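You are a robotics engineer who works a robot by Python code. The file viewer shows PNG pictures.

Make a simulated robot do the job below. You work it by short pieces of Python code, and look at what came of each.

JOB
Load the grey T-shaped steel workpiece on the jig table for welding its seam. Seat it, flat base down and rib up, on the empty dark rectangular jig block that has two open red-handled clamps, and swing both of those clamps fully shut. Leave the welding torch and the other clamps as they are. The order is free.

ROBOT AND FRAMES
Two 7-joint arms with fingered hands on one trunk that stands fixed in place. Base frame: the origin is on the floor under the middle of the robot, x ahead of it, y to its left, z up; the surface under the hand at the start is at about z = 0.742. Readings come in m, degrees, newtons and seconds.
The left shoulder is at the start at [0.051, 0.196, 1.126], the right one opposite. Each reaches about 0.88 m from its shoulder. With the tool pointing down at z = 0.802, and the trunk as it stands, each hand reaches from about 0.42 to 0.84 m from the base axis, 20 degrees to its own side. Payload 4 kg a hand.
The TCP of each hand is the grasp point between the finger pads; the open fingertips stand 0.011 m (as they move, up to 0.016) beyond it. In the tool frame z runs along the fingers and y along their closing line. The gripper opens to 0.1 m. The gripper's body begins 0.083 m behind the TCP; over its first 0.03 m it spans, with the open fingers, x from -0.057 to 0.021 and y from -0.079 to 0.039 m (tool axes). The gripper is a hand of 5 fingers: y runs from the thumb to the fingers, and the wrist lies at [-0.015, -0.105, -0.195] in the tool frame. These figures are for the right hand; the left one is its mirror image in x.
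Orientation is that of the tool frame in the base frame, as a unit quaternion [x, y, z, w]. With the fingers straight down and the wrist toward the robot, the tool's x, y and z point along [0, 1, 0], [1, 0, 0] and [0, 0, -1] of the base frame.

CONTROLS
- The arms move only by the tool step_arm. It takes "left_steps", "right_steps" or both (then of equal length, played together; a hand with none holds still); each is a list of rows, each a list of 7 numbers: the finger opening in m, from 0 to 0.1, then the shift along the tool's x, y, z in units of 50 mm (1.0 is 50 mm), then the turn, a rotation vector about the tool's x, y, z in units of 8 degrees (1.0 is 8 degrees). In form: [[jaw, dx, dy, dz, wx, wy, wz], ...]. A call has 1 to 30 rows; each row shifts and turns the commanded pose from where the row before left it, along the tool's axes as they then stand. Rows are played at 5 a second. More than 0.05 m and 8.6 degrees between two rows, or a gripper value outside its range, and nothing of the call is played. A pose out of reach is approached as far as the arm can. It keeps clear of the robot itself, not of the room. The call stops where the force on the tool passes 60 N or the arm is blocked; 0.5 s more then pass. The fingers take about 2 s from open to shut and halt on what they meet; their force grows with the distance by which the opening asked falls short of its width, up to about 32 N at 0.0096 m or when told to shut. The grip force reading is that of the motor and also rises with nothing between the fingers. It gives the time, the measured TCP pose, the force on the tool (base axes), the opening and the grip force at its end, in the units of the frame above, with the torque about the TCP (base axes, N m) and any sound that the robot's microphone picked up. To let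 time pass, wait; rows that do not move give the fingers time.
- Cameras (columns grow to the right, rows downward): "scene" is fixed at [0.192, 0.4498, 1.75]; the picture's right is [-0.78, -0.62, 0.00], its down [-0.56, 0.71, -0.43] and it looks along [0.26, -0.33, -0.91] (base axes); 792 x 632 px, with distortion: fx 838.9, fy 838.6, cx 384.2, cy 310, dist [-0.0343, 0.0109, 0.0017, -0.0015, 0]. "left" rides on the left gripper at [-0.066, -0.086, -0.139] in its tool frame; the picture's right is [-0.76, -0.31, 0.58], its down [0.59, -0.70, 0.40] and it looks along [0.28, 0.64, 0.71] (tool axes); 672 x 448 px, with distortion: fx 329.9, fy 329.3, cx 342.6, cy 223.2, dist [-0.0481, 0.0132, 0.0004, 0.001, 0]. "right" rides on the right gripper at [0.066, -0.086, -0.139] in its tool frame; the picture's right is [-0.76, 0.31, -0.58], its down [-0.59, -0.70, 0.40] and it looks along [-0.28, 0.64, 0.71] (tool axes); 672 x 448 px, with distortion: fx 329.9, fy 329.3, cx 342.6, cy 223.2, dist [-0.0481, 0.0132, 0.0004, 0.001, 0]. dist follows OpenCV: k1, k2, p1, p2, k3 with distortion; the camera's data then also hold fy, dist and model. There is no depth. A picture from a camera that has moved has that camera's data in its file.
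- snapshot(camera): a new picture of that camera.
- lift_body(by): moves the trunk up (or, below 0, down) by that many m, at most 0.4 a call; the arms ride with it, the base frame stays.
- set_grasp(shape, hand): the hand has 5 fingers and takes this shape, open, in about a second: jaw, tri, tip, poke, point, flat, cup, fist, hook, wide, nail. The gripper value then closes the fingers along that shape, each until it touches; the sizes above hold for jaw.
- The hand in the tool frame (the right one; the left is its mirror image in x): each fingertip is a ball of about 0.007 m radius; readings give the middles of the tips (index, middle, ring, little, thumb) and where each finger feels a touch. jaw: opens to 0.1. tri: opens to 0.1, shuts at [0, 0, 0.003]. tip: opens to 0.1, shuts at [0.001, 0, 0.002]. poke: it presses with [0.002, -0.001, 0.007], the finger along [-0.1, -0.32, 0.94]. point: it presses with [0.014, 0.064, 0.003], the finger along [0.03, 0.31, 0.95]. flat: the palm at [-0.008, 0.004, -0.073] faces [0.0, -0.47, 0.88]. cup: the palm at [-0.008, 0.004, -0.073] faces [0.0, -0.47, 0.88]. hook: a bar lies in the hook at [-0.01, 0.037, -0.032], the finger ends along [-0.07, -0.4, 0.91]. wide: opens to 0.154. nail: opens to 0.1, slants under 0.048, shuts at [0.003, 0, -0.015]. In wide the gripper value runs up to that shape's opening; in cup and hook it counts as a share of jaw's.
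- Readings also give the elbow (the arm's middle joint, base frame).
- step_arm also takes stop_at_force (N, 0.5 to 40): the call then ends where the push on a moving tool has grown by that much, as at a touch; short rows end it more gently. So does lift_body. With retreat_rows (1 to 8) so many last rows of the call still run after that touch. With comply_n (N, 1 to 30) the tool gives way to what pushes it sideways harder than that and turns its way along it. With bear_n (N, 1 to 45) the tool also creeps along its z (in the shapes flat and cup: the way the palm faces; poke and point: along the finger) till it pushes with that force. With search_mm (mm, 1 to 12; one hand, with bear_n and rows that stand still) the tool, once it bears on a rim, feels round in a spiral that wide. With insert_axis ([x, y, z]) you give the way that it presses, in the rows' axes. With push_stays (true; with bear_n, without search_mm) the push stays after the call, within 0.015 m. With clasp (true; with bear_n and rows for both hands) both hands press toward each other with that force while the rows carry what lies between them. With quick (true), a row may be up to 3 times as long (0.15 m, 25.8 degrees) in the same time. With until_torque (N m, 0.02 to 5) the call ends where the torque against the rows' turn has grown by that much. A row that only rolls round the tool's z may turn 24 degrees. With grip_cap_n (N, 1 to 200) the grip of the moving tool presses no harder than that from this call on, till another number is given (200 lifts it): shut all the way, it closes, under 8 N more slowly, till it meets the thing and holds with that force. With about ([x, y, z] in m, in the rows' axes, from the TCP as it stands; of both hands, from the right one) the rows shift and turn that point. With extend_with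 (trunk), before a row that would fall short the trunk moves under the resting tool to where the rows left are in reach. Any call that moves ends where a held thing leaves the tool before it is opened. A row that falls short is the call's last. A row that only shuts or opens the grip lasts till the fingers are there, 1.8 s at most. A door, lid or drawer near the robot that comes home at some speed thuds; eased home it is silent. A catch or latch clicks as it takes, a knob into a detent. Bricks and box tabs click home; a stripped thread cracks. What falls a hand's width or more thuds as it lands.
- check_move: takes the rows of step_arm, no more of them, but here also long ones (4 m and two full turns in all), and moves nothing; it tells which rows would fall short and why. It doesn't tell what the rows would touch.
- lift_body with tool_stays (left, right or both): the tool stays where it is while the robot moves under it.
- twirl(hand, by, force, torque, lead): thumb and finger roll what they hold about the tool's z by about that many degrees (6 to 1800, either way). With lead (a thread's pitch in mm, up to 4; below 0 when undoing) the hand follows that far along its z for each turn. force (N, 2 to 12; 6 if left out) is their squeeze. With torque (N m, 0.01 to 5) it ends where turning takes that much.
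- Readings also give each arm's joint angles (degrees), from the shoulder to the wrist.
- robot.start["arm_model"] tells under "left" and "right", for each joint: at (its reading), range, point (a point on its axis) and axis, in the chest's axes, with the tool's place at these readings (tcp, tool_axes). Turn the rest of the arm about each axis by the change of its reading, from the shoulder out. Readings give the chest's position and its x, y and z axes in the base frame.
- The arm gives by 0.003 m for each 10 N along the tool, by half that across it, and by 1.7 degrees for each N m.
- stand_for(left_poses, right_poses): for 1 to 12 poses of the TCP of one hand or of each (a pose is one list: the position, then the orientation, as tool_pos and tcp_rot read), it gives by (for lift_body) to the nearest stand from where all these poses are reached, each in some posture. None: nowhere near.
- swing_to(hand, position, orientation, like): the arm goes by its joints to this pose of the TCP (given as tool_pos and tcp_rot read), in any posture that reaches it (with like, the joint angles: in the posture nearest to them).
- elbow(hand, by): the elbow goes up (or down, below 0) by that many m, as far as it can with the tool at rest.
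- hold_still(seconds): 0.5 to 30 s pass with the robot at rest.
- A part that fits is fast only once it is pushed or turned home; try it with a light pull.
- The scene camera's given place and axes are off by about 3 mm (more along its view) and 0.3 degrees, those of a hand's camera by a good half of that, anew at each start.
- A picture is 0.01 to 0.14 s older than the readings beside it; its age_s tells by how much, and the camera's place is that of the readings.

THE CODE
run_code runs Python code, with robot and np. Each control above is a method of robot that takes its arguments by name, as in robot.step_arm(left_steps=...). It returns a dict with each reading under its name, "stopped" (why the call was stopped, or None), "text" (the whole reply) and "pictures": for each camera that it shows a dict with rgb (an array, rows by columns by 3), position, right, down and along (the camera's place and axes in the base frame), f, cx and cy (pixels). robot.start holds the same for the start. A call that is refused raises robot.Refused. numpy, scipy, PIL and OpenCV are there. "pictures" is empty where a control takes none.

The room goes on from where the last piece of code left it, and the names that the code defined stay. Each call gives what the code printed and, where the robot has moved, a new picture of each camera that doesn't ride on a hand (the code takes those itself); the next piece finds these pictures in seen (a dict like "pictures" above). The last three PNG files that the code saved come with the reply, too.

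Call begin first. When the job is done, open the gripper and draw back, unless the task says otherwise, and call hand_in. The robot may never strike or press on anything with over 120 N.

Request:
begin()

```text
The code runs in /workdir/runs/start0.
time_s: 0.0
left_tool_pos: [0.3752, 0.4901, 1.0089]
left_tcp_rot: [0.707, 0.707, 0.0, 0.001]
left_wrist_force: [-0.4, 0.5, 0.7]
left_wrist_torque: [-0.01, -0.01, 0.0]
left_grip_width: 0.0998
left_grasp_force: 0.0
left_shape: jaw
left_fingertips: [[-0.0052, 0.0551, 0.0002], [0.0112, 0.0573, 0.0035], [0.0281, 0.0577, -0.0002], [0.0426, 0.0541, -0.021], [0.0004, -0.0571, 0.0023]]
left_joint angles: [-3.6, 60.6, 51.0, 119.3, 72.9, -100.0, 5.5]
left_elbow: [0.0487, 0.5077, 0.9783]
right_tool_pos: [0.6021, 0.0736, 1.0642]
right_tcp_rot: [0.706, 0.708, 0.001, 0.0]
right_wrist_force: [0.1, -0.3, 0.1]
right_wrist_torque: [0.01, 0.0, 0.02]
right_grip_width: 0.0998
right_grasp_force: 0.0
right_shape: jaw
right_fingertips: [[0.0068, 0.055, 0.0005], [-0.0111, 0.0564, 0.0049], [-0.0279, 0.057, 0.0002], [-0.0429, 0.0537, -0.0209], [0.0, -0.0582, 0.0035]]
right_joint angles: [102.6, 10.3, -76.4, 84.3, -120.4, 93.7, -110.7]
right_elbow: [0.3911, -0.2321, 1.1739]
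trunk travel left (down, up): [-0.325, 0.422]
chest position: [0.0325, -0.0008, 1.1276]
chest axes: [[0.9946, -0.0001, -0.1035], [0.0, 1.0, -0.0002], [0.1035, 0.0002, 0.9946]]
at 0 s; pictures: scene
```

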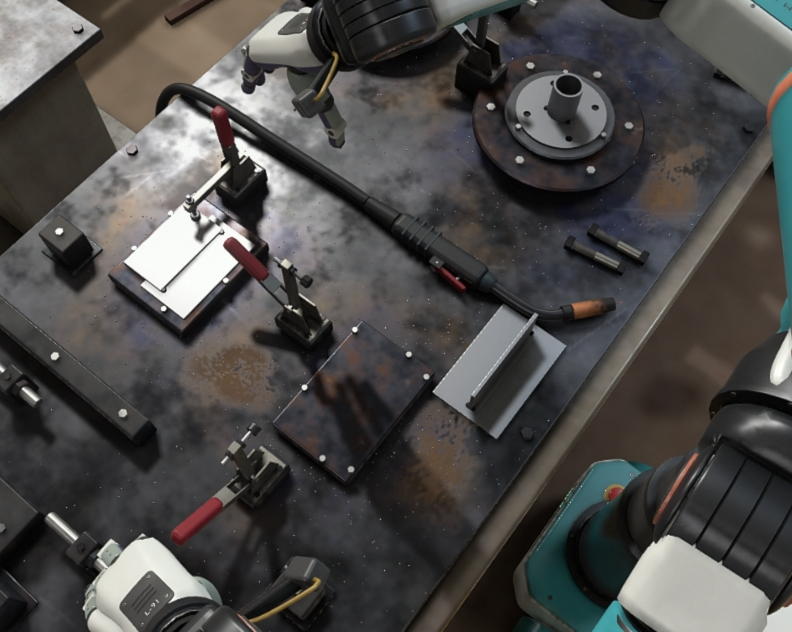

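```python
import numpy as np, cv2
from PIL import Image
from scipy.spatial.transform import Rotation as R
print(robot.start.keys())
sc = robot.start['pictures']['scene']
print({k:v for k,v in sc.items() if k!='rgb'})
def save(img, name, box=None, s=1):
    a = img if isinstance(img,np.ndarray) else img['rgb']
    if box is not None:
        a = a[box[1]:box[3], box[0]:box[2]]
    a = cv2.resize(a, None, fx=s, fy=s, interpolation=cv2.INTER_CUBIC)
    Image.fromarray(a).save(name)
save(sc,'a.png',(150,220,600,560),3)
l = robot.snapshot(camera='left'); r = robot.snapshot(camera='right')
print(l.keys())
save(l['pictures']['left'],'l.png',s=2); save(r['pictures']['right'],'r.png',s=2)
print({k:v for k,v in l['pictures']['left'].items() if k!='rgb'})
print(robot.start['arm_model'])
```

```text
dict_keys(['stopped', 'text', 'time_s', 'left_tool_pos', 'left_tcp_rot', 'left_wrist_force', 'left_wrist_torque', 'left_grip_width', 'left_grasp_force', 'left_shape', 'left_fingertips', 'left_joint angles', 'left_elbow', 'right_tool_pos', 'right_tcp_rot', 'right_wrist_force', 'right_wrist_torque', 'right_grip_width', 'right_grasp_force', 'right_shape', 'right_fingertips', 'right_joint angles', 'right_elbow', 'trunk travel left (down, up)', 'chest position', 'chest axes', 'pictures', 'arm_model'])
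{'position': array([0.192 , 0.4498, 1.75  ]), 'right': array([-0.784 , -0.6207,  0.    ]), 'down': array([-0.5618,  0.7097, -0.4251]), 'along': array([ 0.2639, -0.3333, -0.9051]), 'f': 838.9, 'cx': 384.2, 'cy': 310.0, 'fy': 838.6, 'dist': array([-0.0343,  0.0109,  0.0017, -0.0015,  0.    ]), 'model': 'radial', 'age_s': 0.094}
dict_keys(['stopped', 'text', 'taken', 'pictures'])
{'position': array([0.2891, 0.4255, 1.1478]), 'right': array([-0.3062, -0.7586, -0.5752]), 'down': array([-0.7037,  0.5873, -0.3998]), 'along': array([ 0.6411,  0.2824, -0.7136]), 'f': 329.9, 'cx': 342.6, 'cy': 223.2, 'fy': 329.3, 'dist': array([-0.0481,  0.0132,  0.0004,  0.001 ,  0.    ]), 'model': 'radial', 'age_s': 0.018}
{'left': {'at': [-3.58, 60.59, 51.02, 119.33, 72.93, -100.03, 5.46], 'range': [[-66.0, 170.0], [-23.0, 147.0], [-147.0, 147.0], [2.0, 144.0], [-164.0, 164.0], [-115.0, 115.0], [-172.0, 172.0]], 'point': [[0.0195, 0.125, 0.0003], [0.0195, 0.196, 0.0003], [0.0164, 0.2857, -0.0502], [0.0295, 0.5066, -0.1485], [0.0993, 0.5258, -0.0714], [0.2283, 0.5056, 0.1], [0.2658, 0.5056, 0.0597]], 'axis': [[0.0, -1.0, -0.0002], [0.9981, 0.0, -0.062], [0.0305, -0.8712, 0.49], [0.742, -0.3088, -0.5951], [-0.5988, 0.094, -0.7954], [-0.0705, -0.9954, -0.0646], [-0.6814, 0.0007, 0.7319]], 'slides': [False, False, False, False, False, False, False], 'tcp': [0.3531, 0.4905, -0.083], 'tool_axes': [[0.0008, 1.0, -0.0002], [0.9946, -0.0008, 0.1037], [0.1037, -0.0003, -0.9946]]}, 'right': {'at': [102.6, 10.33, -76.41, 84.31, -120.44, 93.72, -110.66], 'range': [[-66.0, 170.0], [-23.0, 147.0], [-147.0, 147.0], [2.0, 144.0], [-164.0, 164.0], [-115.0, 115.0], [-172.0, 172.0]], 'point': [[0.0195, -0.1254, 0.0002], [0.0195, -0.1964, 0.0002], [0.1184, -0.2149, 0.0224], [0.3526, -0.2289, 0.0821], [0.403, -0.1425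, 0.117], [0.4489, 0.0586, 0.1789], [0.4864, 0.0586, 0.1387]], 'axis': [[0.0, -1.0, -0.0002], [0.2185, 0.0002, -0.9758], [0.96, -0.1794, 0.2149], [-0.2535, -0.2313, 0.9393], [0.2134, 0.9337, 0.2875], [-0.685, 0.3528, -0.6374], [0.6813, 0.0002, -0.732]], 'slides': [False, False, False, False, False, False, False], 'tcp': [0.5737, 0.0737, -0.0041], 'tool_axes': [[-0.0001, 1.0, 0.0002], [0.9946, 0.0, 0.1035], [0.1035, 0.0002, -0.9946]]}}
at 0 s; pictures: a.png, l.png, r.png
```

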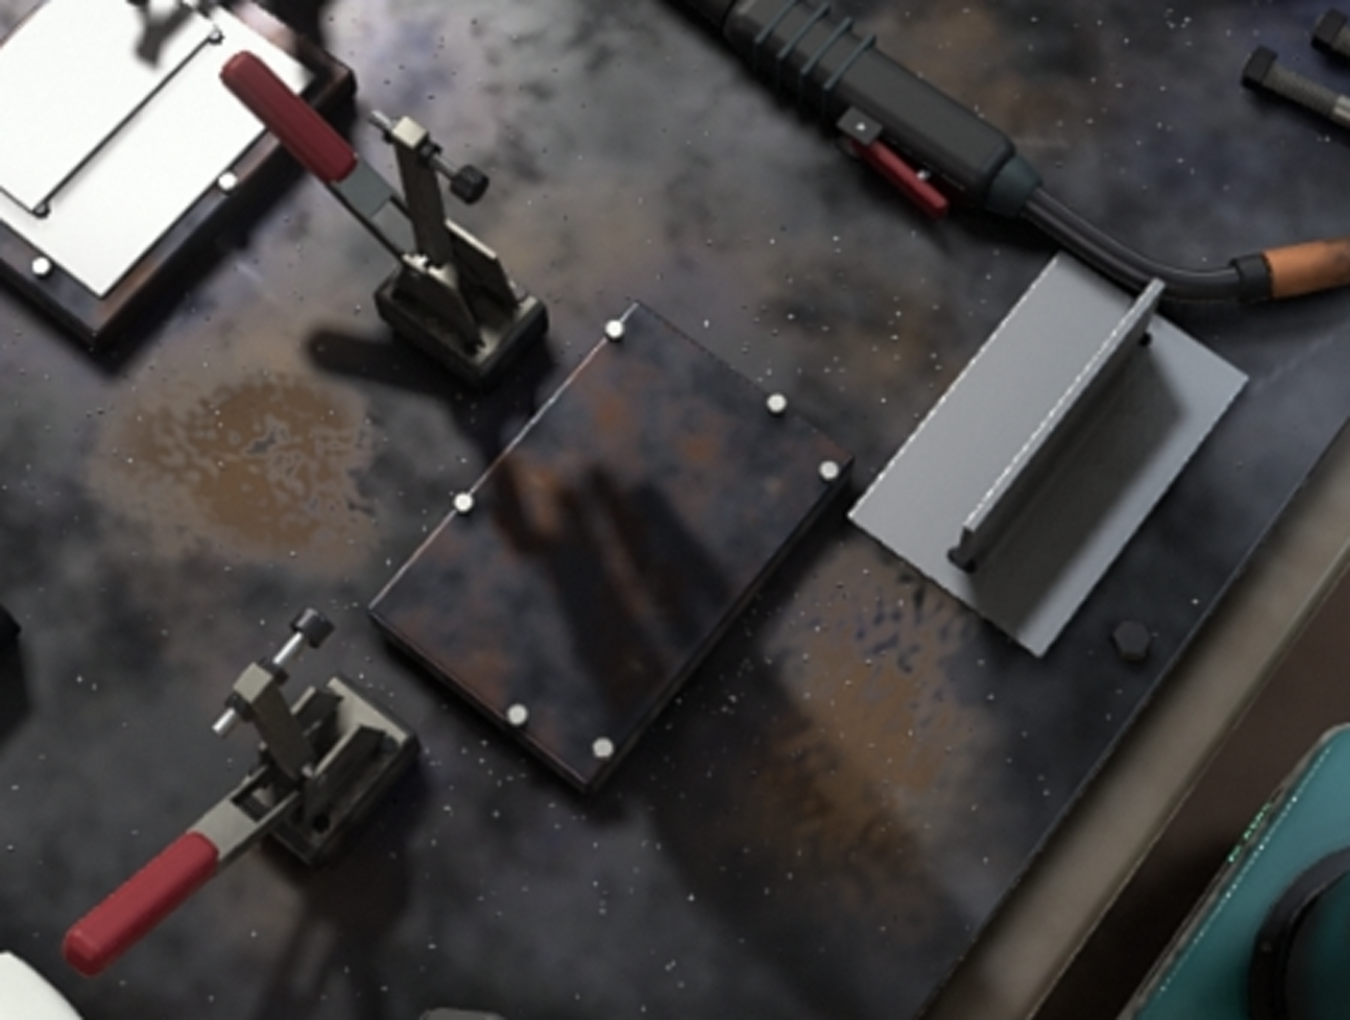

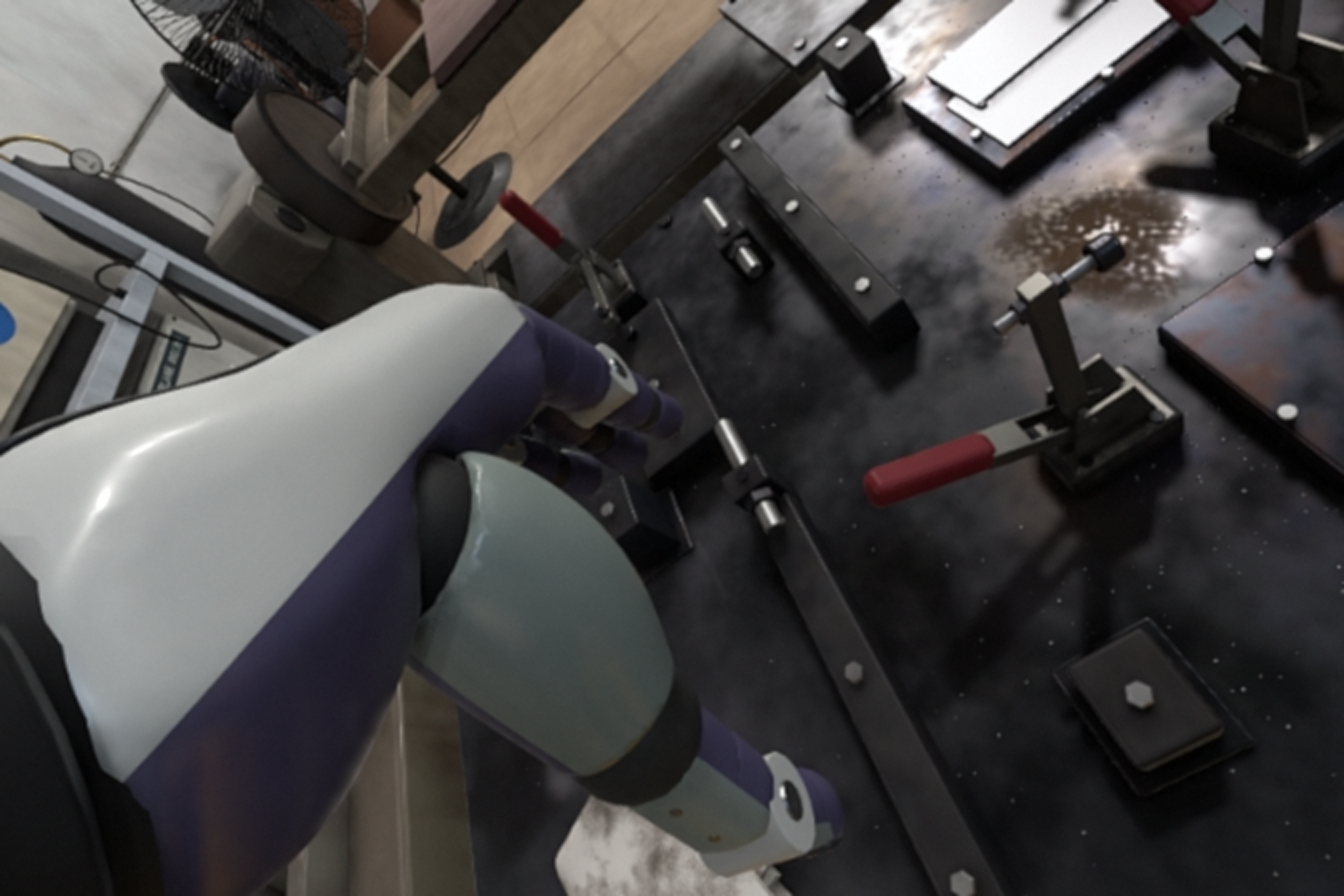

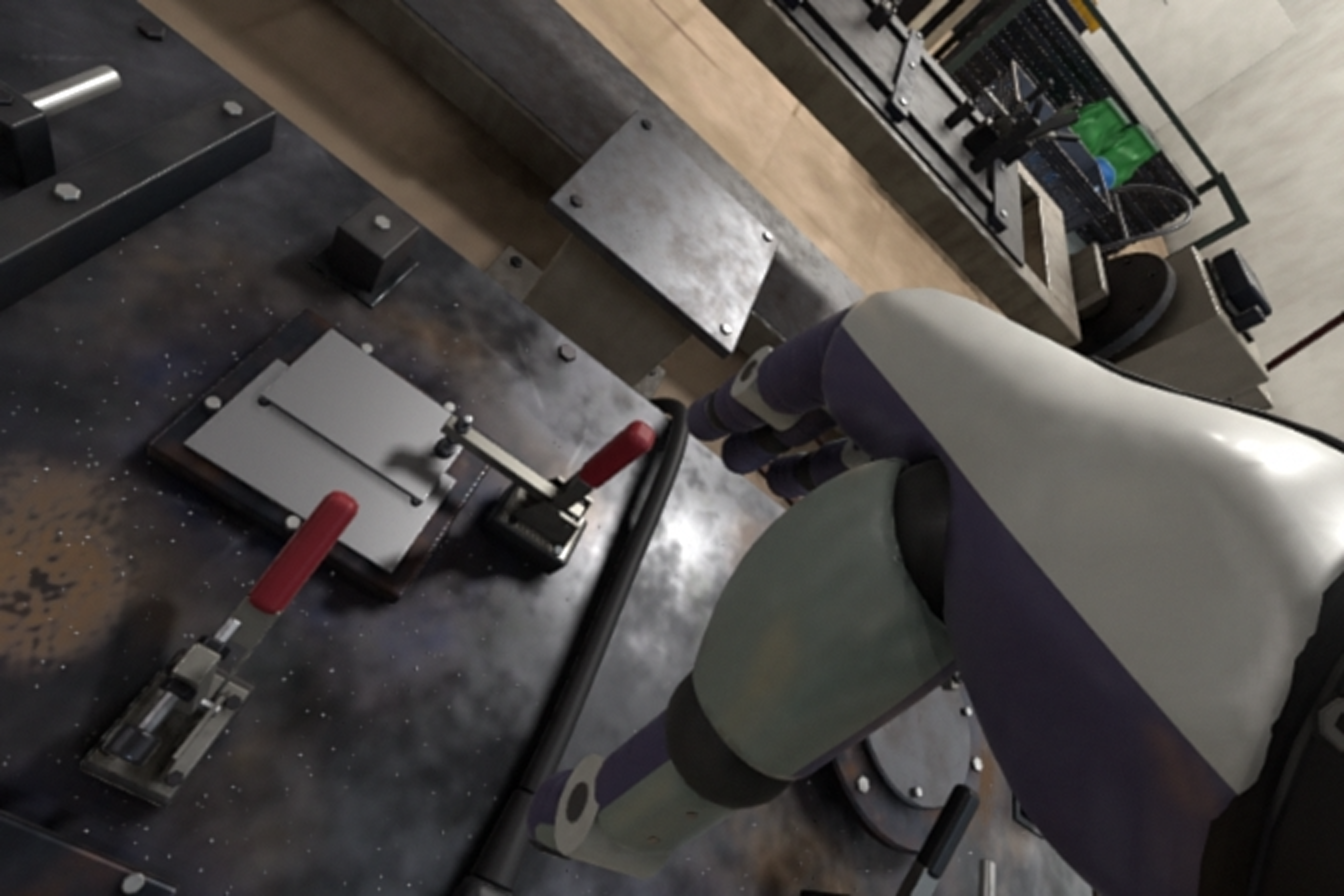

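```python
def K_(c): return np.array([[c['f'],0,c['cx']],[0,c.get('fy',c['f']),c['cy']],[0,0,1.]])
def Rc(c): return np.array([c['right'],c['down'],c['along']],float)
def ray(c,uv):
    n = cv2.undistortPoints(np.array([[uv]],float),K_(c),np.array(c['dist'],float))[0,0]
    d = Rc(c).T@np.array([n[0],n[1],1.]); return np.array(c['position'],float), d/np.linalg.norm(d)
def onz(c,uv,z):
    o,d = ray(c,uv); return o+d*(z-o[2])/d[2]
def proj(c,P):
    P=np.atleast_2d(np.array(P,float)); Q=(P-np.array(c['position']))@Rc(c).T
    uv,_=cv2.projectPoints(Q,np.zeros(3),np.zeros(3),K_(c),np.array(c['dist'],float)); return uv[:,0]
def tri(obs):
    A=np.zeros((3,3));b=np.zeros(3)
    for c,uv in obs:
        o,d=ray(c,uv); M=np.eye(3)-np.outer(d,d); A+=M;b+=M@o
    p=np.linalg.solve(A,b)
    return p,[np.round(proj(c,p)[0]-np.array(uv),1) for c,uv in obs]
np.set_printoptions(precision=4,suppress=True)
L0=l['pictures']['left'];R0=r['pictures']['right'];S0=sc
def s3(u,v): return (150+(u+.5)/3-.5,220+(v+.5)/3-.5)
def h2(u,v): return ((u+.5)/2-.5,(v+.5)/2-.5)
print('pin', tri([(S0,s3(463,502)),(L0,h2(1264,255))]))
print('pin', tri([(S0,s3(517,714)),(L0,h2(1287,411))]))
print('pin', tri([(S0,s3(615,328)),(R0,h2(133,883))]))
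print('corner', tri([(S0,s3(369,607)),(L0,h2(1160,327))]))
print('A handle tip', tri([(S0,s3(85,952)),(L0,h2(878,488))]))
print('A handle base', tri([(S0,s3(200,853)),(L0,h2(985,450))]))
print('A pad', tri([(S0,s3(312,627)),(L0,h2(1104,250))]))
print('B handle tip', tri([(S0,s3(240,72)),(R0,h2(340,506))]))
print('B handle base', tri([(S0,s3(338,165)),(R0,h2(268,598))]))
print('B pad', tri([(S0,s3(469,182)),(R0,h2(128,741))]))
print('C handle tip', tri([(S0,(219,112)),(R0,h2(641,434))]))
print('C handle base', tri([(S0,(227,144)),(R0,h2(592,476))]))
for n,uv in dict(w1=(850,516),w2=(1060,254),w3=(1247,378),w4=(1040,657)).items(): print(n,onz(S0,s3(*uv),0.747))
for n,uv in dict(r1=(968,527),r2=(1158,281)).items(): print(n,onz(S0,s3(*uv),0.79))
for n,uv in dict(j1=(369,607),j2=(637,302),j3=(853,458),j4=(588,786)).items(): print(n,onz(S0,s3(*uv),0.762))
```

```text
pin (array([0.4865, 0.2316, 0.7724]), [array([2.8, 0.2]), array([-4.1, -0.4])])
pin (array([0.4101, 0.2877, 0.7786]), [array([2.6, 0.7]), array([-3.9, -1.5])])
pin (array([0.4857, 0.1335, 0.7792]), [array([ 2.7, -0.7]), array([-1. , -4.1])])
corner (array([0.4918, 0.2869, 0.7591]), [array([ 2.5, -0.3]), array([-3.2, -0. ])])
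A handle tip (array([0.467 , 0.4602, 0.8296]), [array([ 0.2, -0.5]), array([-0.3,  0.4])])
A handle base (array([0.4685, 0.4053, 0.7955]), [array([ 1.3, -1.3]), array([-1.7,  1. ])])
A pad (array([0.4605, 0.3276, 0.8992]), [array([ 2.4, -0.6]), array([-3.7,  0.6])])
B handle tip (array([0.661 , 0.1621, 0.8408]), [array([2.5, 1.2]), array([ 1.1, -3. ])])
B handle base (array([0.6085, 0.1626, 0.822 ]), [array([2.9, 0.6]), array([ 0.5, -3.8])])
B pad (array([0.5274, 0.1634, 0.9077]), [array([ 2.6, -0.1]), array([-0.2, -4.7])])
C handle tip (array([0.7787, 0.0469, 0.8946]), [array([0. , 0.2]), array([ 0.2, -0.1])])
C handle base (array([0.789 , 0.0411, 0.8116]), [array([0.2, 0.3]), array([ 0.3, -0.2])])
w1 [0.3653 0.1316 0.747 ]
w2 [ 0.366 -0.024  0.747]
w3 [ 0.2684 -0.0255  0.747 ]
w4 [0.2671 0.132  0.747 ]
r1 [0.3178 0.1195 0.79  ]
r2 [ 0.3189 -0.019   0.79  ]
j1 [0.4931 0.2896 0.762 ]
j2 [0.4934 0.1154 0.762 ]
j3 [0.3772 0.115  0.762 ]
j4 [0.3761 0.291  0.762 ]
at 0 s; pictures: none, as the robot has not moved
```

```python
ST=dict(robot.start)
def upd(res):
    for k,v in res.items():
        if k not in('pictures',): ST[k]=v
    return res
def pose(h): return np.array(ST[h+'_tool_pos'],float), R.from_quat(ST[h+'_tcp_rot'])
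R_DOWN=R.from_matrix(np.array([[0,1,0],[1,0,0],[0,0,-1.]]).T)
def ori(yaw=0,pitch=0,roll=0):
    # yaw about base z, after pitch (fingers tilt forward for +) and roll about base x
    return R.from_euler('z',yaw,degrees=True)*R.from_euler('y',-pitch,degrees=True)*R.from_euler('x',roll,degrees=True)*R_DOWN
def rows_path(p0,r0,way,jaw,step=0.03,astep=6,minrows=1):
    rows=[];p=p0.copy();r=r0
    for (p1,r1) in way:
        p1=np.array(p1,float); rv=(r.inv()*r1).as_rotvec()
        n=max(minrows,int(np.ceil(np.linalg.norm(p1-p)/step-1e-9)),int(np.ceil(np.degrees(np.linalg.norm(rv))/astep-1e-9)))
        dp=(p1-p)/n
        for i in range(n):
            d=r.inv().apply(dp)
            rows.append([jaw,*(d/0.05),*(np.degrees(rv/n)/8)])
            p=p+dp; r=r*R.from_rotvec(rv/n)
    return [[float(x) for x in row] for row in rows]
JAW={'left':0.1,'right':0.1}
def show(res,h):
    print('stopped:',res.get('stopped'),'| pos',res[h+'_tool_pos'],'rot',res[h+'_tcp_rot'],'F',res[h+'_wrist_force'],'T',res[h+'_wrist_torque'],'w',res[h+'_grip_width'],'gf',res[h+'_grasp_force'])
def go(h,way,jaw=None,step=0.03,astep=6,verbose=False,minrows=1,**kw):
    if jaw is None: jaw=JAW[h]
    JAW[h]=jaw
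    p0,r0=pose(h); rows=rows_path(p0,r0,way,jaw,step,astep,minrows)
    res=None
    for i in range(0,len(rows),30):
        res=upd(robot.step_arm(**{h+'_steps':rows[i:i+30]},**kw))
        if res.get('stopped'): break
    if verbose: print(res['text'])
    else: show(res,h)
    return res
def chk(h,way,jaw=None):
    p0,r0=pose(h); rows=rows_path(p0,r0,way,JAW[h] if jaw is None else jaw,0.05,8)
    if len(rows)>30: rows=rows_path(p0,r0,way,JAW[h] if jaw is None else jaw,0.15,24)
    res=robot.check_move(**{h+'_steps':rows}); print(res['text']); return res
def P7(p,r): return [float(x) for x in list(p)+list(r.as_quat())]
for h in ('left','right'):
  for pitch in (0,-15,15):
    res=robot.stand_for(**{h+'_poses':[P7([0.317,0.053,0.78],ori(0,pitch)),P7([0.317,0.053,0.86],ori(0,pitch)),P7([0.435,0.202,0.86],ori(0,pitch)),P7([0.435,0.202,0.80],ori(0,pitch))]})
    print(h,pitch,res['text'])
chk('left',[([0.317,0.2,1.0],ori()),([0.317,0.053,0.9],ori()),([0.317,0.053,0.78],ori())])
chk('right',[([0.317,0.053,0.95],ori()),([0.317,0.053,0.78],ori())])
```

```text
left 0 by: 0.1
left -15 by: 0.1
left 15 by: 0.1
right 0 by: 0.0
right -15 by: 0.0
right 15 by: 0.0
left hand would fall short: row 4, 5, 6, 7, 8, 9, 10, 11, 12, 13 (row 4: joint 4 at its end (1 is at the shoulder); short by 0.051 m and 0.0 degrees; the last pose is in reach with the trunk moved by 0.05 m; with extend_with the robot looks for a place from which the rows are in reach)
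left fingertips at the last pose, as now bent (base frame): [[0.37, 0.048, 0.78], [0.372, 0.065, 0.776], [0.373, 0.082, 0.78], [0.369, 0.097, 0.801], [0.257, 0.054, 0.777]]
every row is in reach
right fingertips at the last pose, as now bent (base frame): [[0.371, 0.059, 0.78], [0.373, 0.042, 0.776], [0.373, 0.025, 0.781], [0.369, 0.01, 0.802], [0.258, 0.054, 0.778]]
at 0 s; pictures: scene
```

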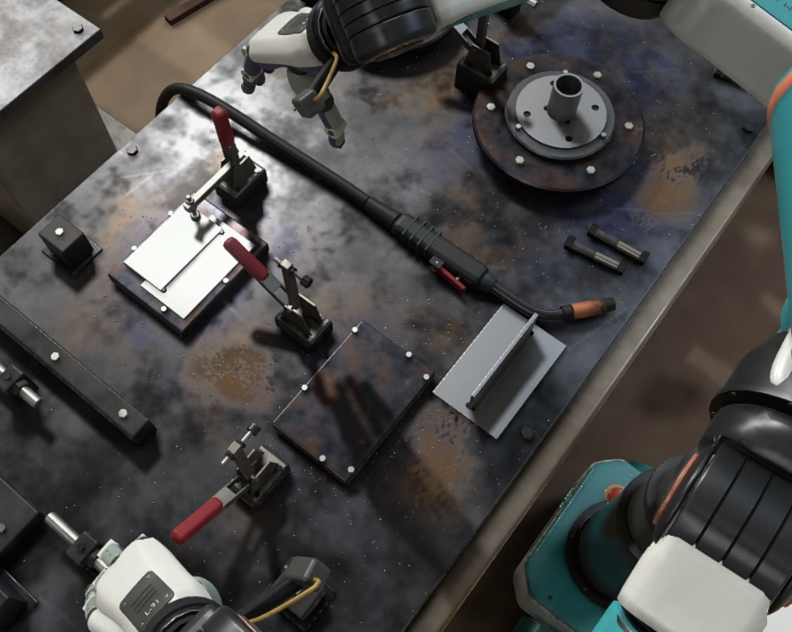

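```python
def snap(c): return robot.snapshot(camera=c)['pictures'][c]
res=go('right',[([0.47,0.10,0.99],ori())],verbose=True)
R1=snap('right'); save(R1,'r1.png',s=2)
res=go('right',[([0.39,0.03,0.92],ori())])
R2=snap('right'); save(R2,'r2.png',s=2)
```

```text
time_s: 1.7
left_tool_pos: [0.3748, 0.4902, 1.008]
left_tcp_rot: [0.707, 0.707, 0.0, 0.001]
left_wrist_force: [0.0, -0.1, -0.7]
left_wrist_torque: [-0.03, -0.01, -0.01]
left_grip_width: 0.0998
left_grasp_force: 0.0
left_shape: jaw
left_fingertips: [[-0.0052, 0.0551, 0.0002], [0.0112, 0.0573, 0.0035], [0.0281, 0.0577, -0.0002], [0.0426, 0.0541, -0.021], [0.0004, -0.0571, 0.0023]]
left_joint angles: [-3.3, 61.0, 51.2, 119.3, 73.3, -100.3, 5.7]
left_elbow: [0.0478, 0.508, 0.9771]
right_tool_pos: [0.4702, 0.0995, 0.9904]
right_tcp_rot: [0.706, 0.708, 0.002, 0.001]
right_wrist_force: [-0.1, -0.2, 0.3]
right_wrist_torque: [-0.01, 0.03, -0.02]
right_grip_width: 0.0998
right_grasp_force: 0.1
right_shape: jaw
right_fingertips: [[0.0068, 0.055, 0.0005], [-0.0111, 0.0564, 0.0049], [-0.0279, 0.057, 0.0002], [-0.0429, 0.0537, -0.0209], [0.0, -0.0582, 0.0035]]
right_joint angles: [102.9, 11.0, -85.9, 110.8, -118.7, 98.3, -83.4]
right_elbow: [0.3911, -0.2335, 1.1663]
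right joints allow a turn about the tool's z of: [310.0, -70.0]
trunk travel left (down, up): [-0.325, 0.422]
chest position: [0.0318, -0.0004, 1.1257]
chest axes: [[0.9944, 0.0, -0.1052], [0.0, 1.0, 0.0], [0.1052, 0.0, 0.9944]]
stopped: None | pos [0.3901, 0.0323, 0.9205] rot [0.711, 0.703, -0.001, -0.001] F [-0.1, 0.2, 0.2] T [0.0, -0.02, 0.0] w 0.0998 gf 0.1
at 3 s; pictures: scene, r1.png, r2.png
```

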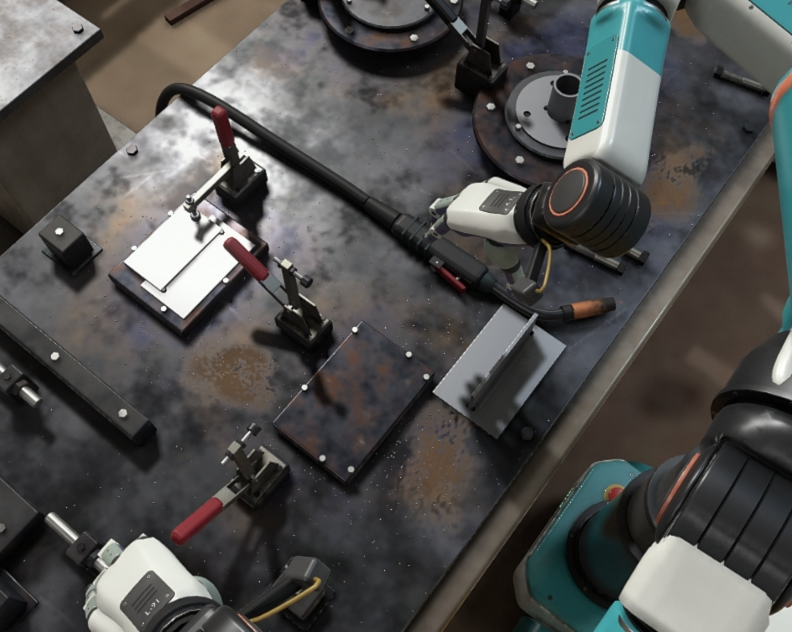

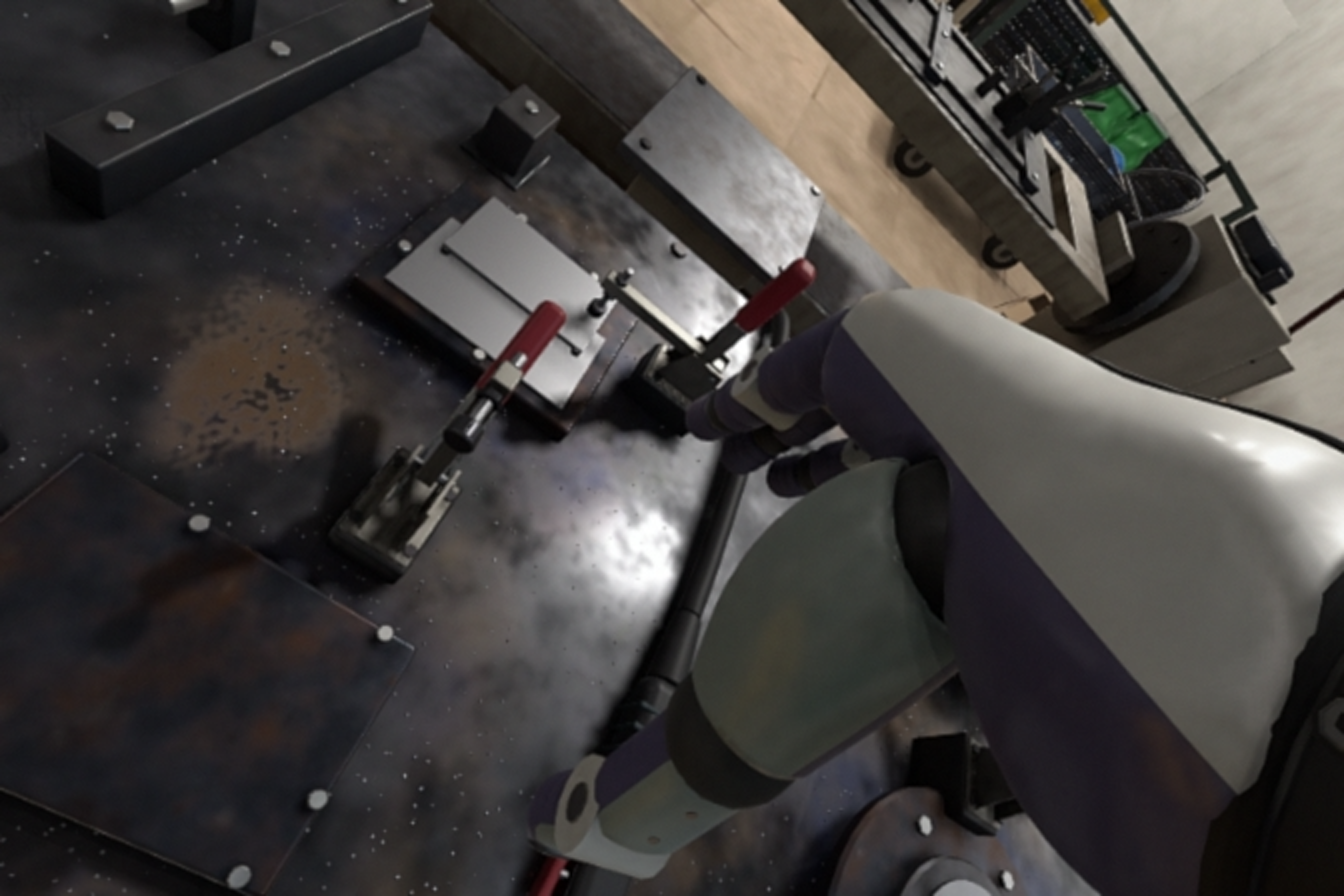

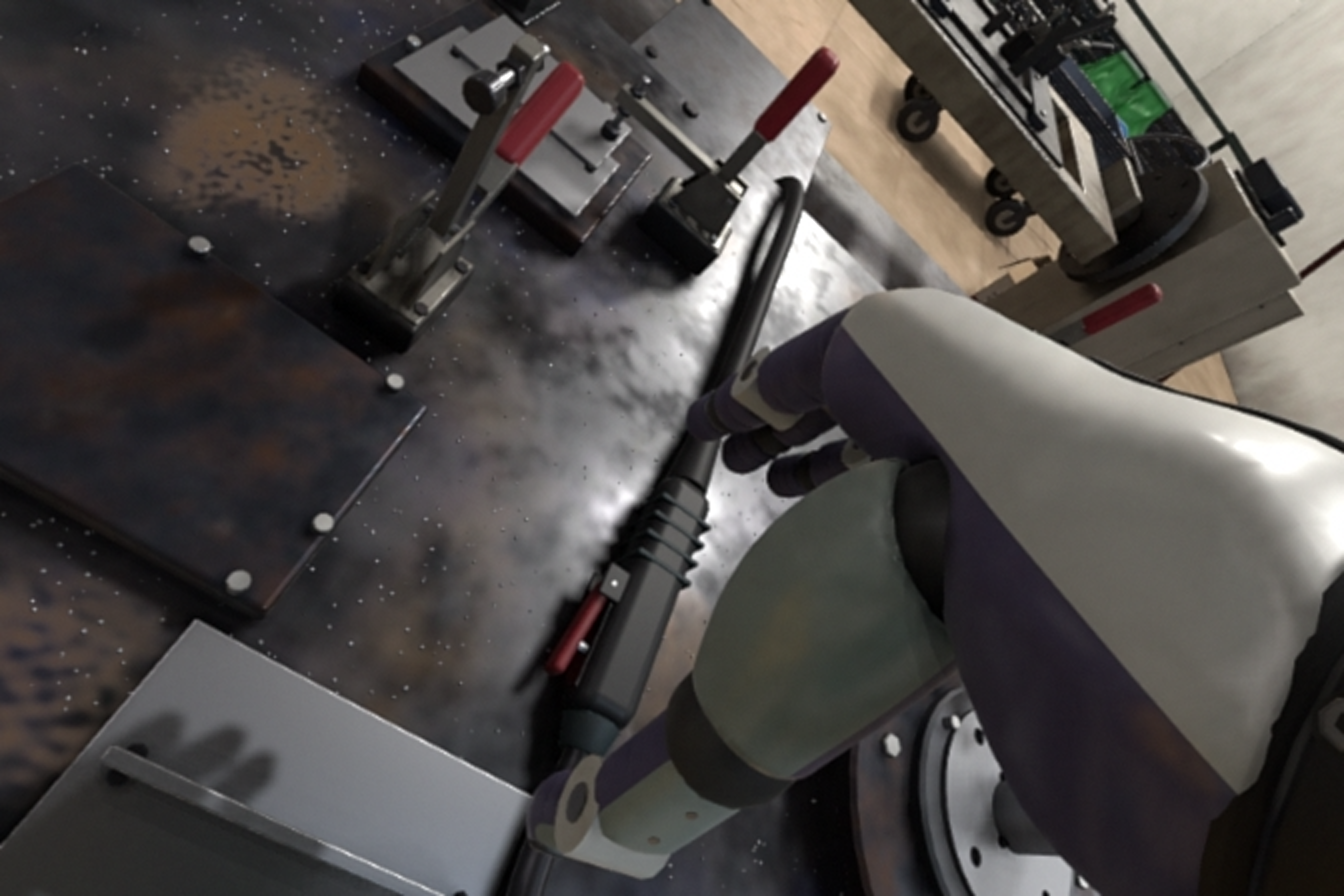

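```python
res=go('right',[([0.39,0.14,0.95],ori())])
R3=snap('right'); save(R3,'r3.png',s=2)
res=go('right',[([0.31,0.02,0.94],ori(0,-10))])
R4=snap('right'); save(R4,'r4.png',s=2)
res=go('right',[([0.30,-0.04,0.90],ori(0,-10))])
R5=snap('right'); save(R5,'r5.png',s=2)
```

```text
stopped: None | pos [0.3881, 0.1403, 0.949] rot [0.704, 0.71, -0.001, 0.001] F [0.3, 0.4, 0.4] T [-0.01, 0.01, 0.03] w 0.0998 gf 0.1
stopped: None | pos [0.3099, 0.0186, 0.9398] rot [0.705, 0.704, -0.062, -0.064] F [-0.4, 0.9, 0.1] T [-0.01, 0.02, -0.04] w 0.0998 gf 0.0
stopped: None | pos [0.3086, 0.0023, 0.9283] rot [0.705, 0.704, -0.063, -0.063] F [-0.5, -0.8, -0.4] T [-0.04, 0.02, 0.02] w 0.0998 gf 0.0
at 6 s; pictures: scene, r3.png, r4.png, r5.png
```

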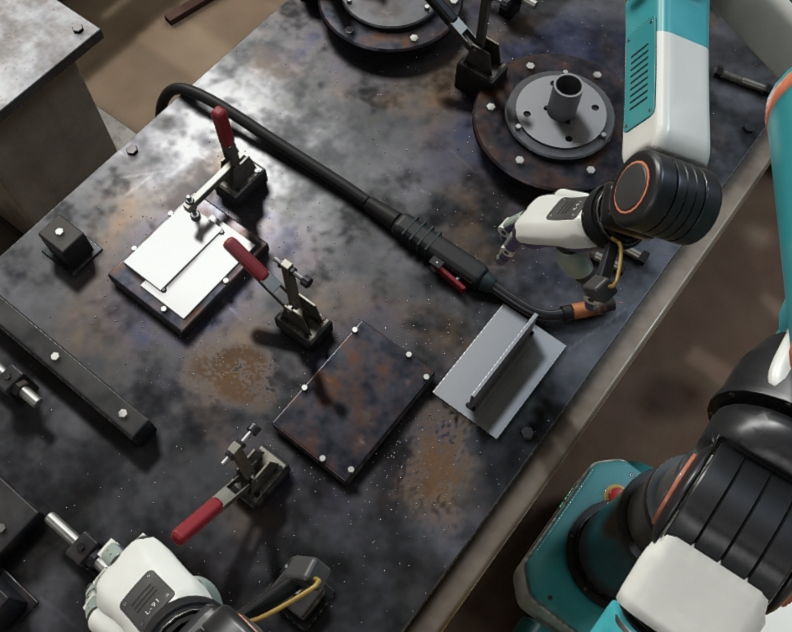

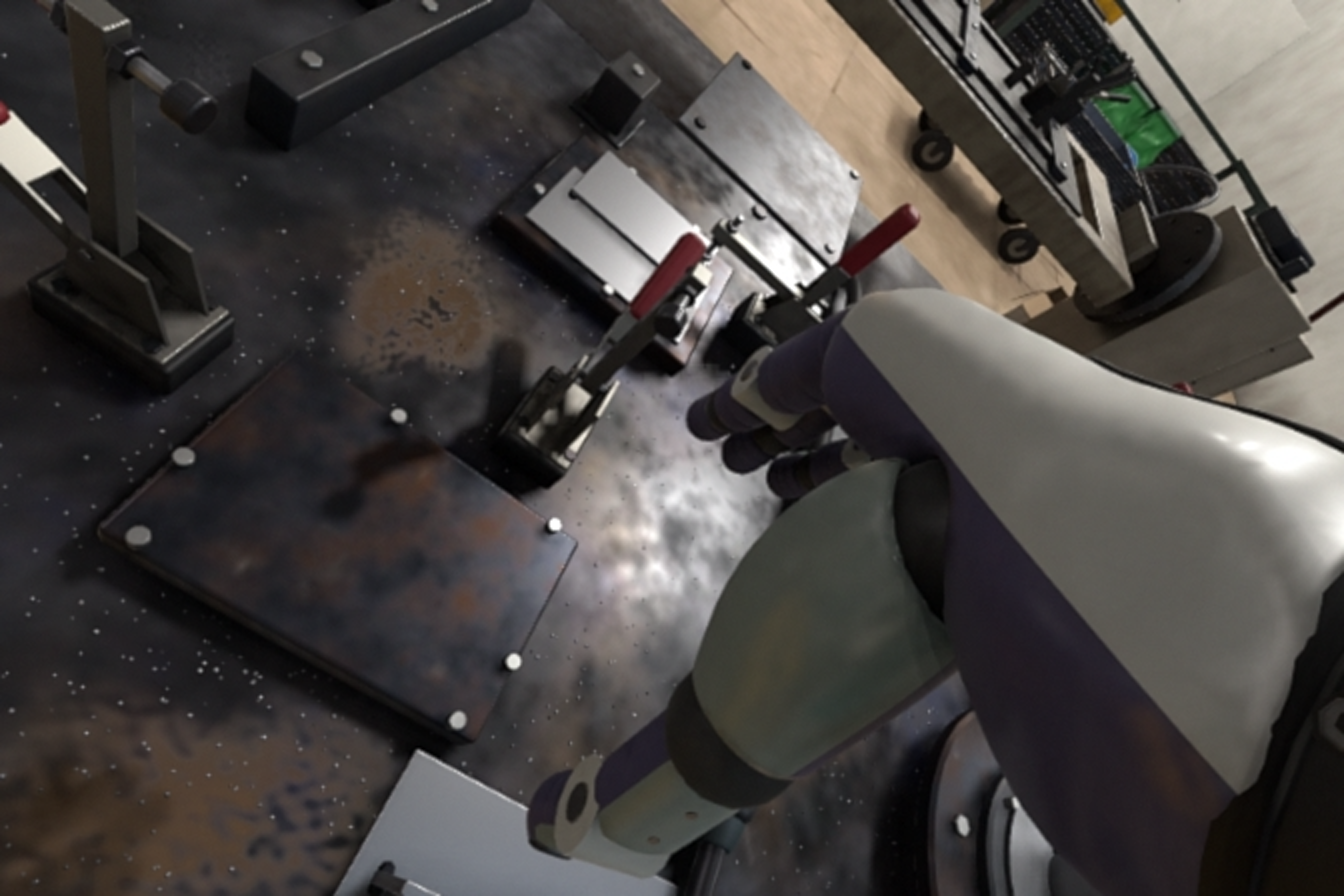

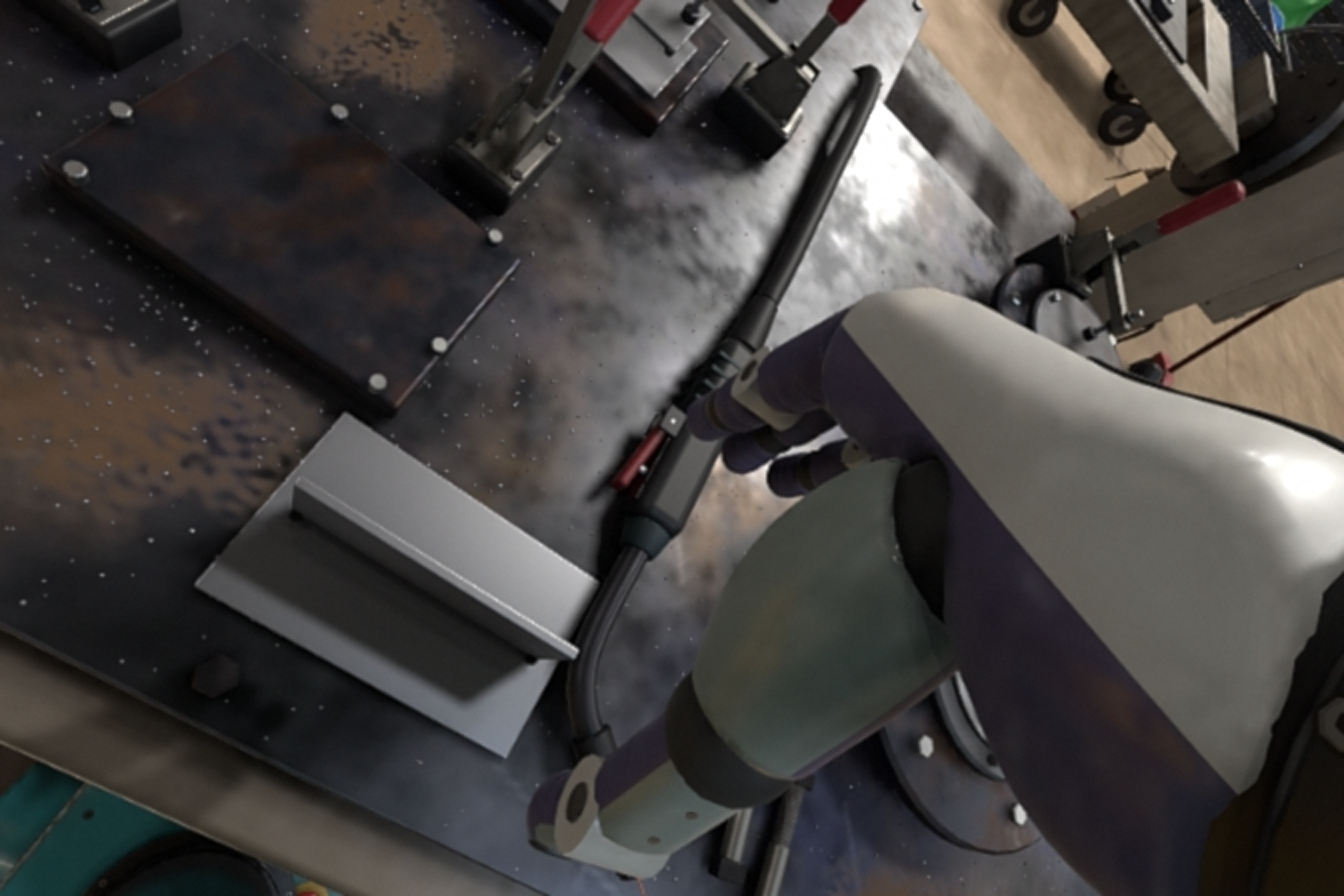

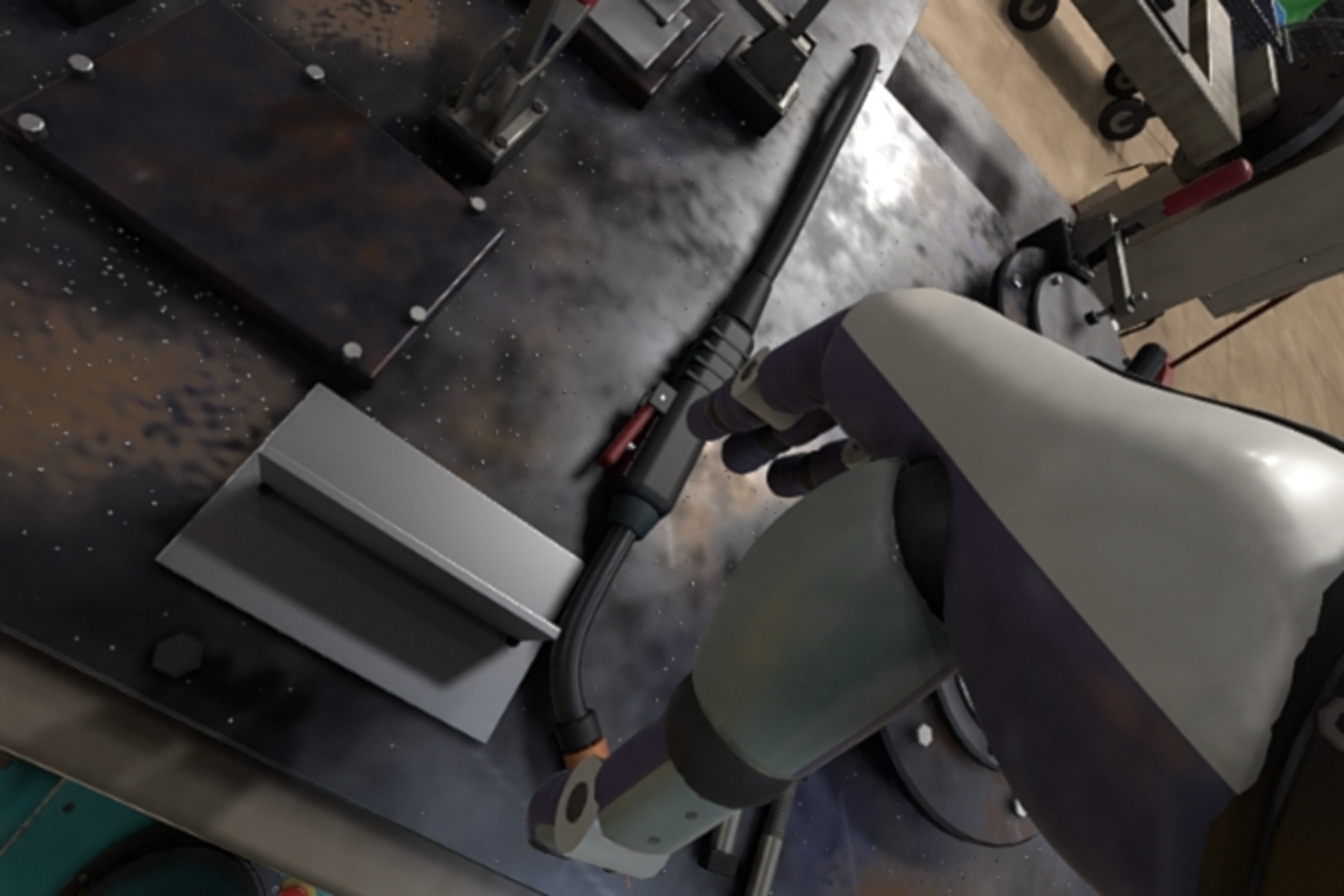

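```python
print(res['text'])
def refine(c,uv,rad=8):
    g=cv2.cvtColor(c['rgb'],cv2.COLOR_RGB2GRAY).astype(float)
    u,v=int(round(uv[0])),int(round(uv[1]))
    y0,x0=max(v-rad,0),max(u-rad,0)
    w=g[y0:v+rad+1,x0:u+rad+1]
    pk=np.median(g[v-1:v+2,u-1:u+2]); bg=np.median(w[[0,-1],:])
    m=(w>(bg+0.6*(pk-bg))).astype(np.uint8)
    n,lab=cv2.connectedComponents(m); m=lab==lab[v-y0,u-x0]
    ys,xs=np.nonzero(m); return (xs.mean()+x0,ys.mean()+y0)
pins={
 'far_l':[(R1,(199,523)),(R2,(199,244)),(R3,(398,415)),(R4,(339,111)),(R5,(315,72))],
 'far_r':[(R1,(385,633)),(R2,(395,381)),(R3,(554,525)),(R4,(495,235)),(R5,(478,203))],
 'right':[(R1,(318,799)),(R2,(323,522)),(R3,(513,661)),(R4,(439,344)),(R5,(418,313))],
 'near_r':[(R1,(238,877)),(R2,(238,580)),(R3,(457,720)),(R4,(378,381)),(R5,(352,350))],
 'left':[(R3,(183,456)),(R4,(120,109)),(R5,(80,64))],
 'near_l':[(R3,(138,536)),(R4,(75,169)),(R5,(30,123))]}
spins=dict(far_l=(463,502),far_r=(615,328),right=(776,403),near_r=(828,469),left=(517,714),near_l=(602,747))
PIN={}
for k,o in pins.items():
    ob=[(c,refine(c,h2(*uv))) for c,uv in o]
    p,e=tri(ob); PIN[k]=p
    print(k,p,e,'scene err',proj(S0,p)[0]-np.array(refine(S0,s3(*spins[k]),5)))
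W={}
for k,o in dict(fl=[(R2,(195,620)),(R3,(418,750)),(R4,(345,413)),(R5,(318,383))],
   nl=[(R4,(195,584)),(R5,(157,559))],nr=[(R4,(505,757)),(R5,(485,743))],fr=[(R4,(597,581)),(R5,(582,563))],
   ribl=[(R2,(108,752)),(R4,(298,481)),(R5,(261,450))],ribr=[(R4,(577,654)),(R5,(558,633))]).items():
    p,e=tri([(c,h2(*uv)) for c,uv in o]);W[k]=p; print(k,p,e)
save(R4,'a.png',(80,190,320,390),5)
save(S0,'b.png',(420,290,580,450),7)
```

```text
time_s: 6.5
left_tool_pos: [0.3748, 0.4912, 1.0085]
left_tcp_rot: [0.707, 0.707, -0.001, 0.001]
left_wrist_force: [-0.7, -0.4, -0.4]
left_wrist_torque: [-0.04, -0.04, -0.02]
left_grip_width: 0.0998
left_grasp_force: 0.2
left_shape: jaw
left_fingertips: [[-0.0052, 0.0551, 0.0002], [0.0112, 0.0573, 0.0035], [0.0281, 0.0577, -0.0002], [0.0426, 0.0541, -0.021], [0.0004, -0.0571, 0.0023]]
left_joint angles: [-3.3, 60.9, 51.1, 119.3, 73.2, -100.3, 5.7]
left_elbow: [0.0459, 0.5058, 0.977]
right_tool_pos: [0.3086, 0.0023, 0.9283]
right_tcp_rot: [0.705, 0.704, -0.063, -0.063]
right_wrist_force: [-0.5, -0.8, -0.4]
right_wrist_torque: [-0.04, 0.02, 0.02]
right_grip_width: 0.0998
right_grasp_force: 0.0
right_shape: jaw
right_fingertips: [[0.0068, 0.055, 0.0005], [-0.0111, 0.0564, 0.0049], [-0.0279, 0.057, 0.0002], [-0.0429, 0.0537, -0.0209], [0.0, -0.0582, 0.0035]]
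right_joint angles: [105.8, 22.1, -93.8, 143.9, -107.5, 96.8, -58.5]
right_elbow: [0.3743, -0.2972, 1.1762]
right hand out of reach, approached as far as the arm can: row 1 (row 1: joint 4 at its end (1 is at the shoulder); short by 0.004 m and 0.0 degrees)
right joints allow a turn about the tool's z of: [290.0, 0.0]
trunk travel left (down, up): [-0.325, 0.422]
chest position: [0.0321, 0.0007, 1.125]
chest axes: [[0.9944, -0.0001, -0.1052], [0.0, 1.0, -0.0005], [0.1052, 0.0005, 0.9944]]
far_l [0.4823 0.2311 0.7713] [array([-0.4,  0.1]), array([ 2. , -1.9]), array([0.3, 0.2]), array([-0.7,  1.6]), array([-0.9, -0.3])] scene err [5.7413 2.3921]
far_r [0.4823 0.1317 0.7716] [array([-0.3, -0. ]), array([ 2. , -1.7]), array([0.3, 0.3]), array([-0.6,  1.6]), array([-1.1, -0.5])] scene err [6.1776 2.3463]
right [0.4072 0.1161 0.7718] [array([-0.3, -0.2]), array([ 2.3, -1.9]), array([0.7, 0.4]), array([-0.8,  1.7]), array([-1.3, -0.6])] scene err [6.2941 2.5259]
near_r [0.3717 0.1266 0.772 ] [array([-0.4,  0. ]), array([ 2.4, -2.1]), array([0.7, 0.3]), array([-0.7,  1.9]), array([-1.3, -0.9])] scene err [6.3522 2.8058]
left [0.4077 0.2862 0.7713] [array([ 0.7, -0.5]), array([-0.2,  1.2]), array([-0.4, -0.9])] scene err [5.3004 2.8079]
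near_l [0.3724 0.276  0.7706] [array([ 0.8, -0.5]), array([-0.4,  1.3]), array([-0.2, -1. ])] scene err [5.2476 3.205 ]
fl [0.3565 0.1311 0.7509] [array([ 2.4, -2. ]), array([0.2, 0.6]), array([-0.9,  1.5]), array([-1. , -0.8])]
nl [0.2606 0.1375 0.7053] [array([-0.9,  1. ]), array([ 1., -1.])]
nr [ 0.2617 -0.052   0.6717] [array([-0.5,  0.9]), array([ 0.6, -0.9])]
fr [ 0.3846 -0.0513  0.6668] [array([-0.6,  0.5]), array([ 0.6, -0.6])]
ribl [0.3066 0.1199 0.8035] [array([ 1.9, -0.5]), array([-0.6,  2.2]), array([-0.5, -2.2])]
ribr [ 0.3202 -0.0359  0.7458] [array([-0.5,  0.4]), array([ 0.5, -0.5])]
at 6 s; pictures: a.png, b.png
```

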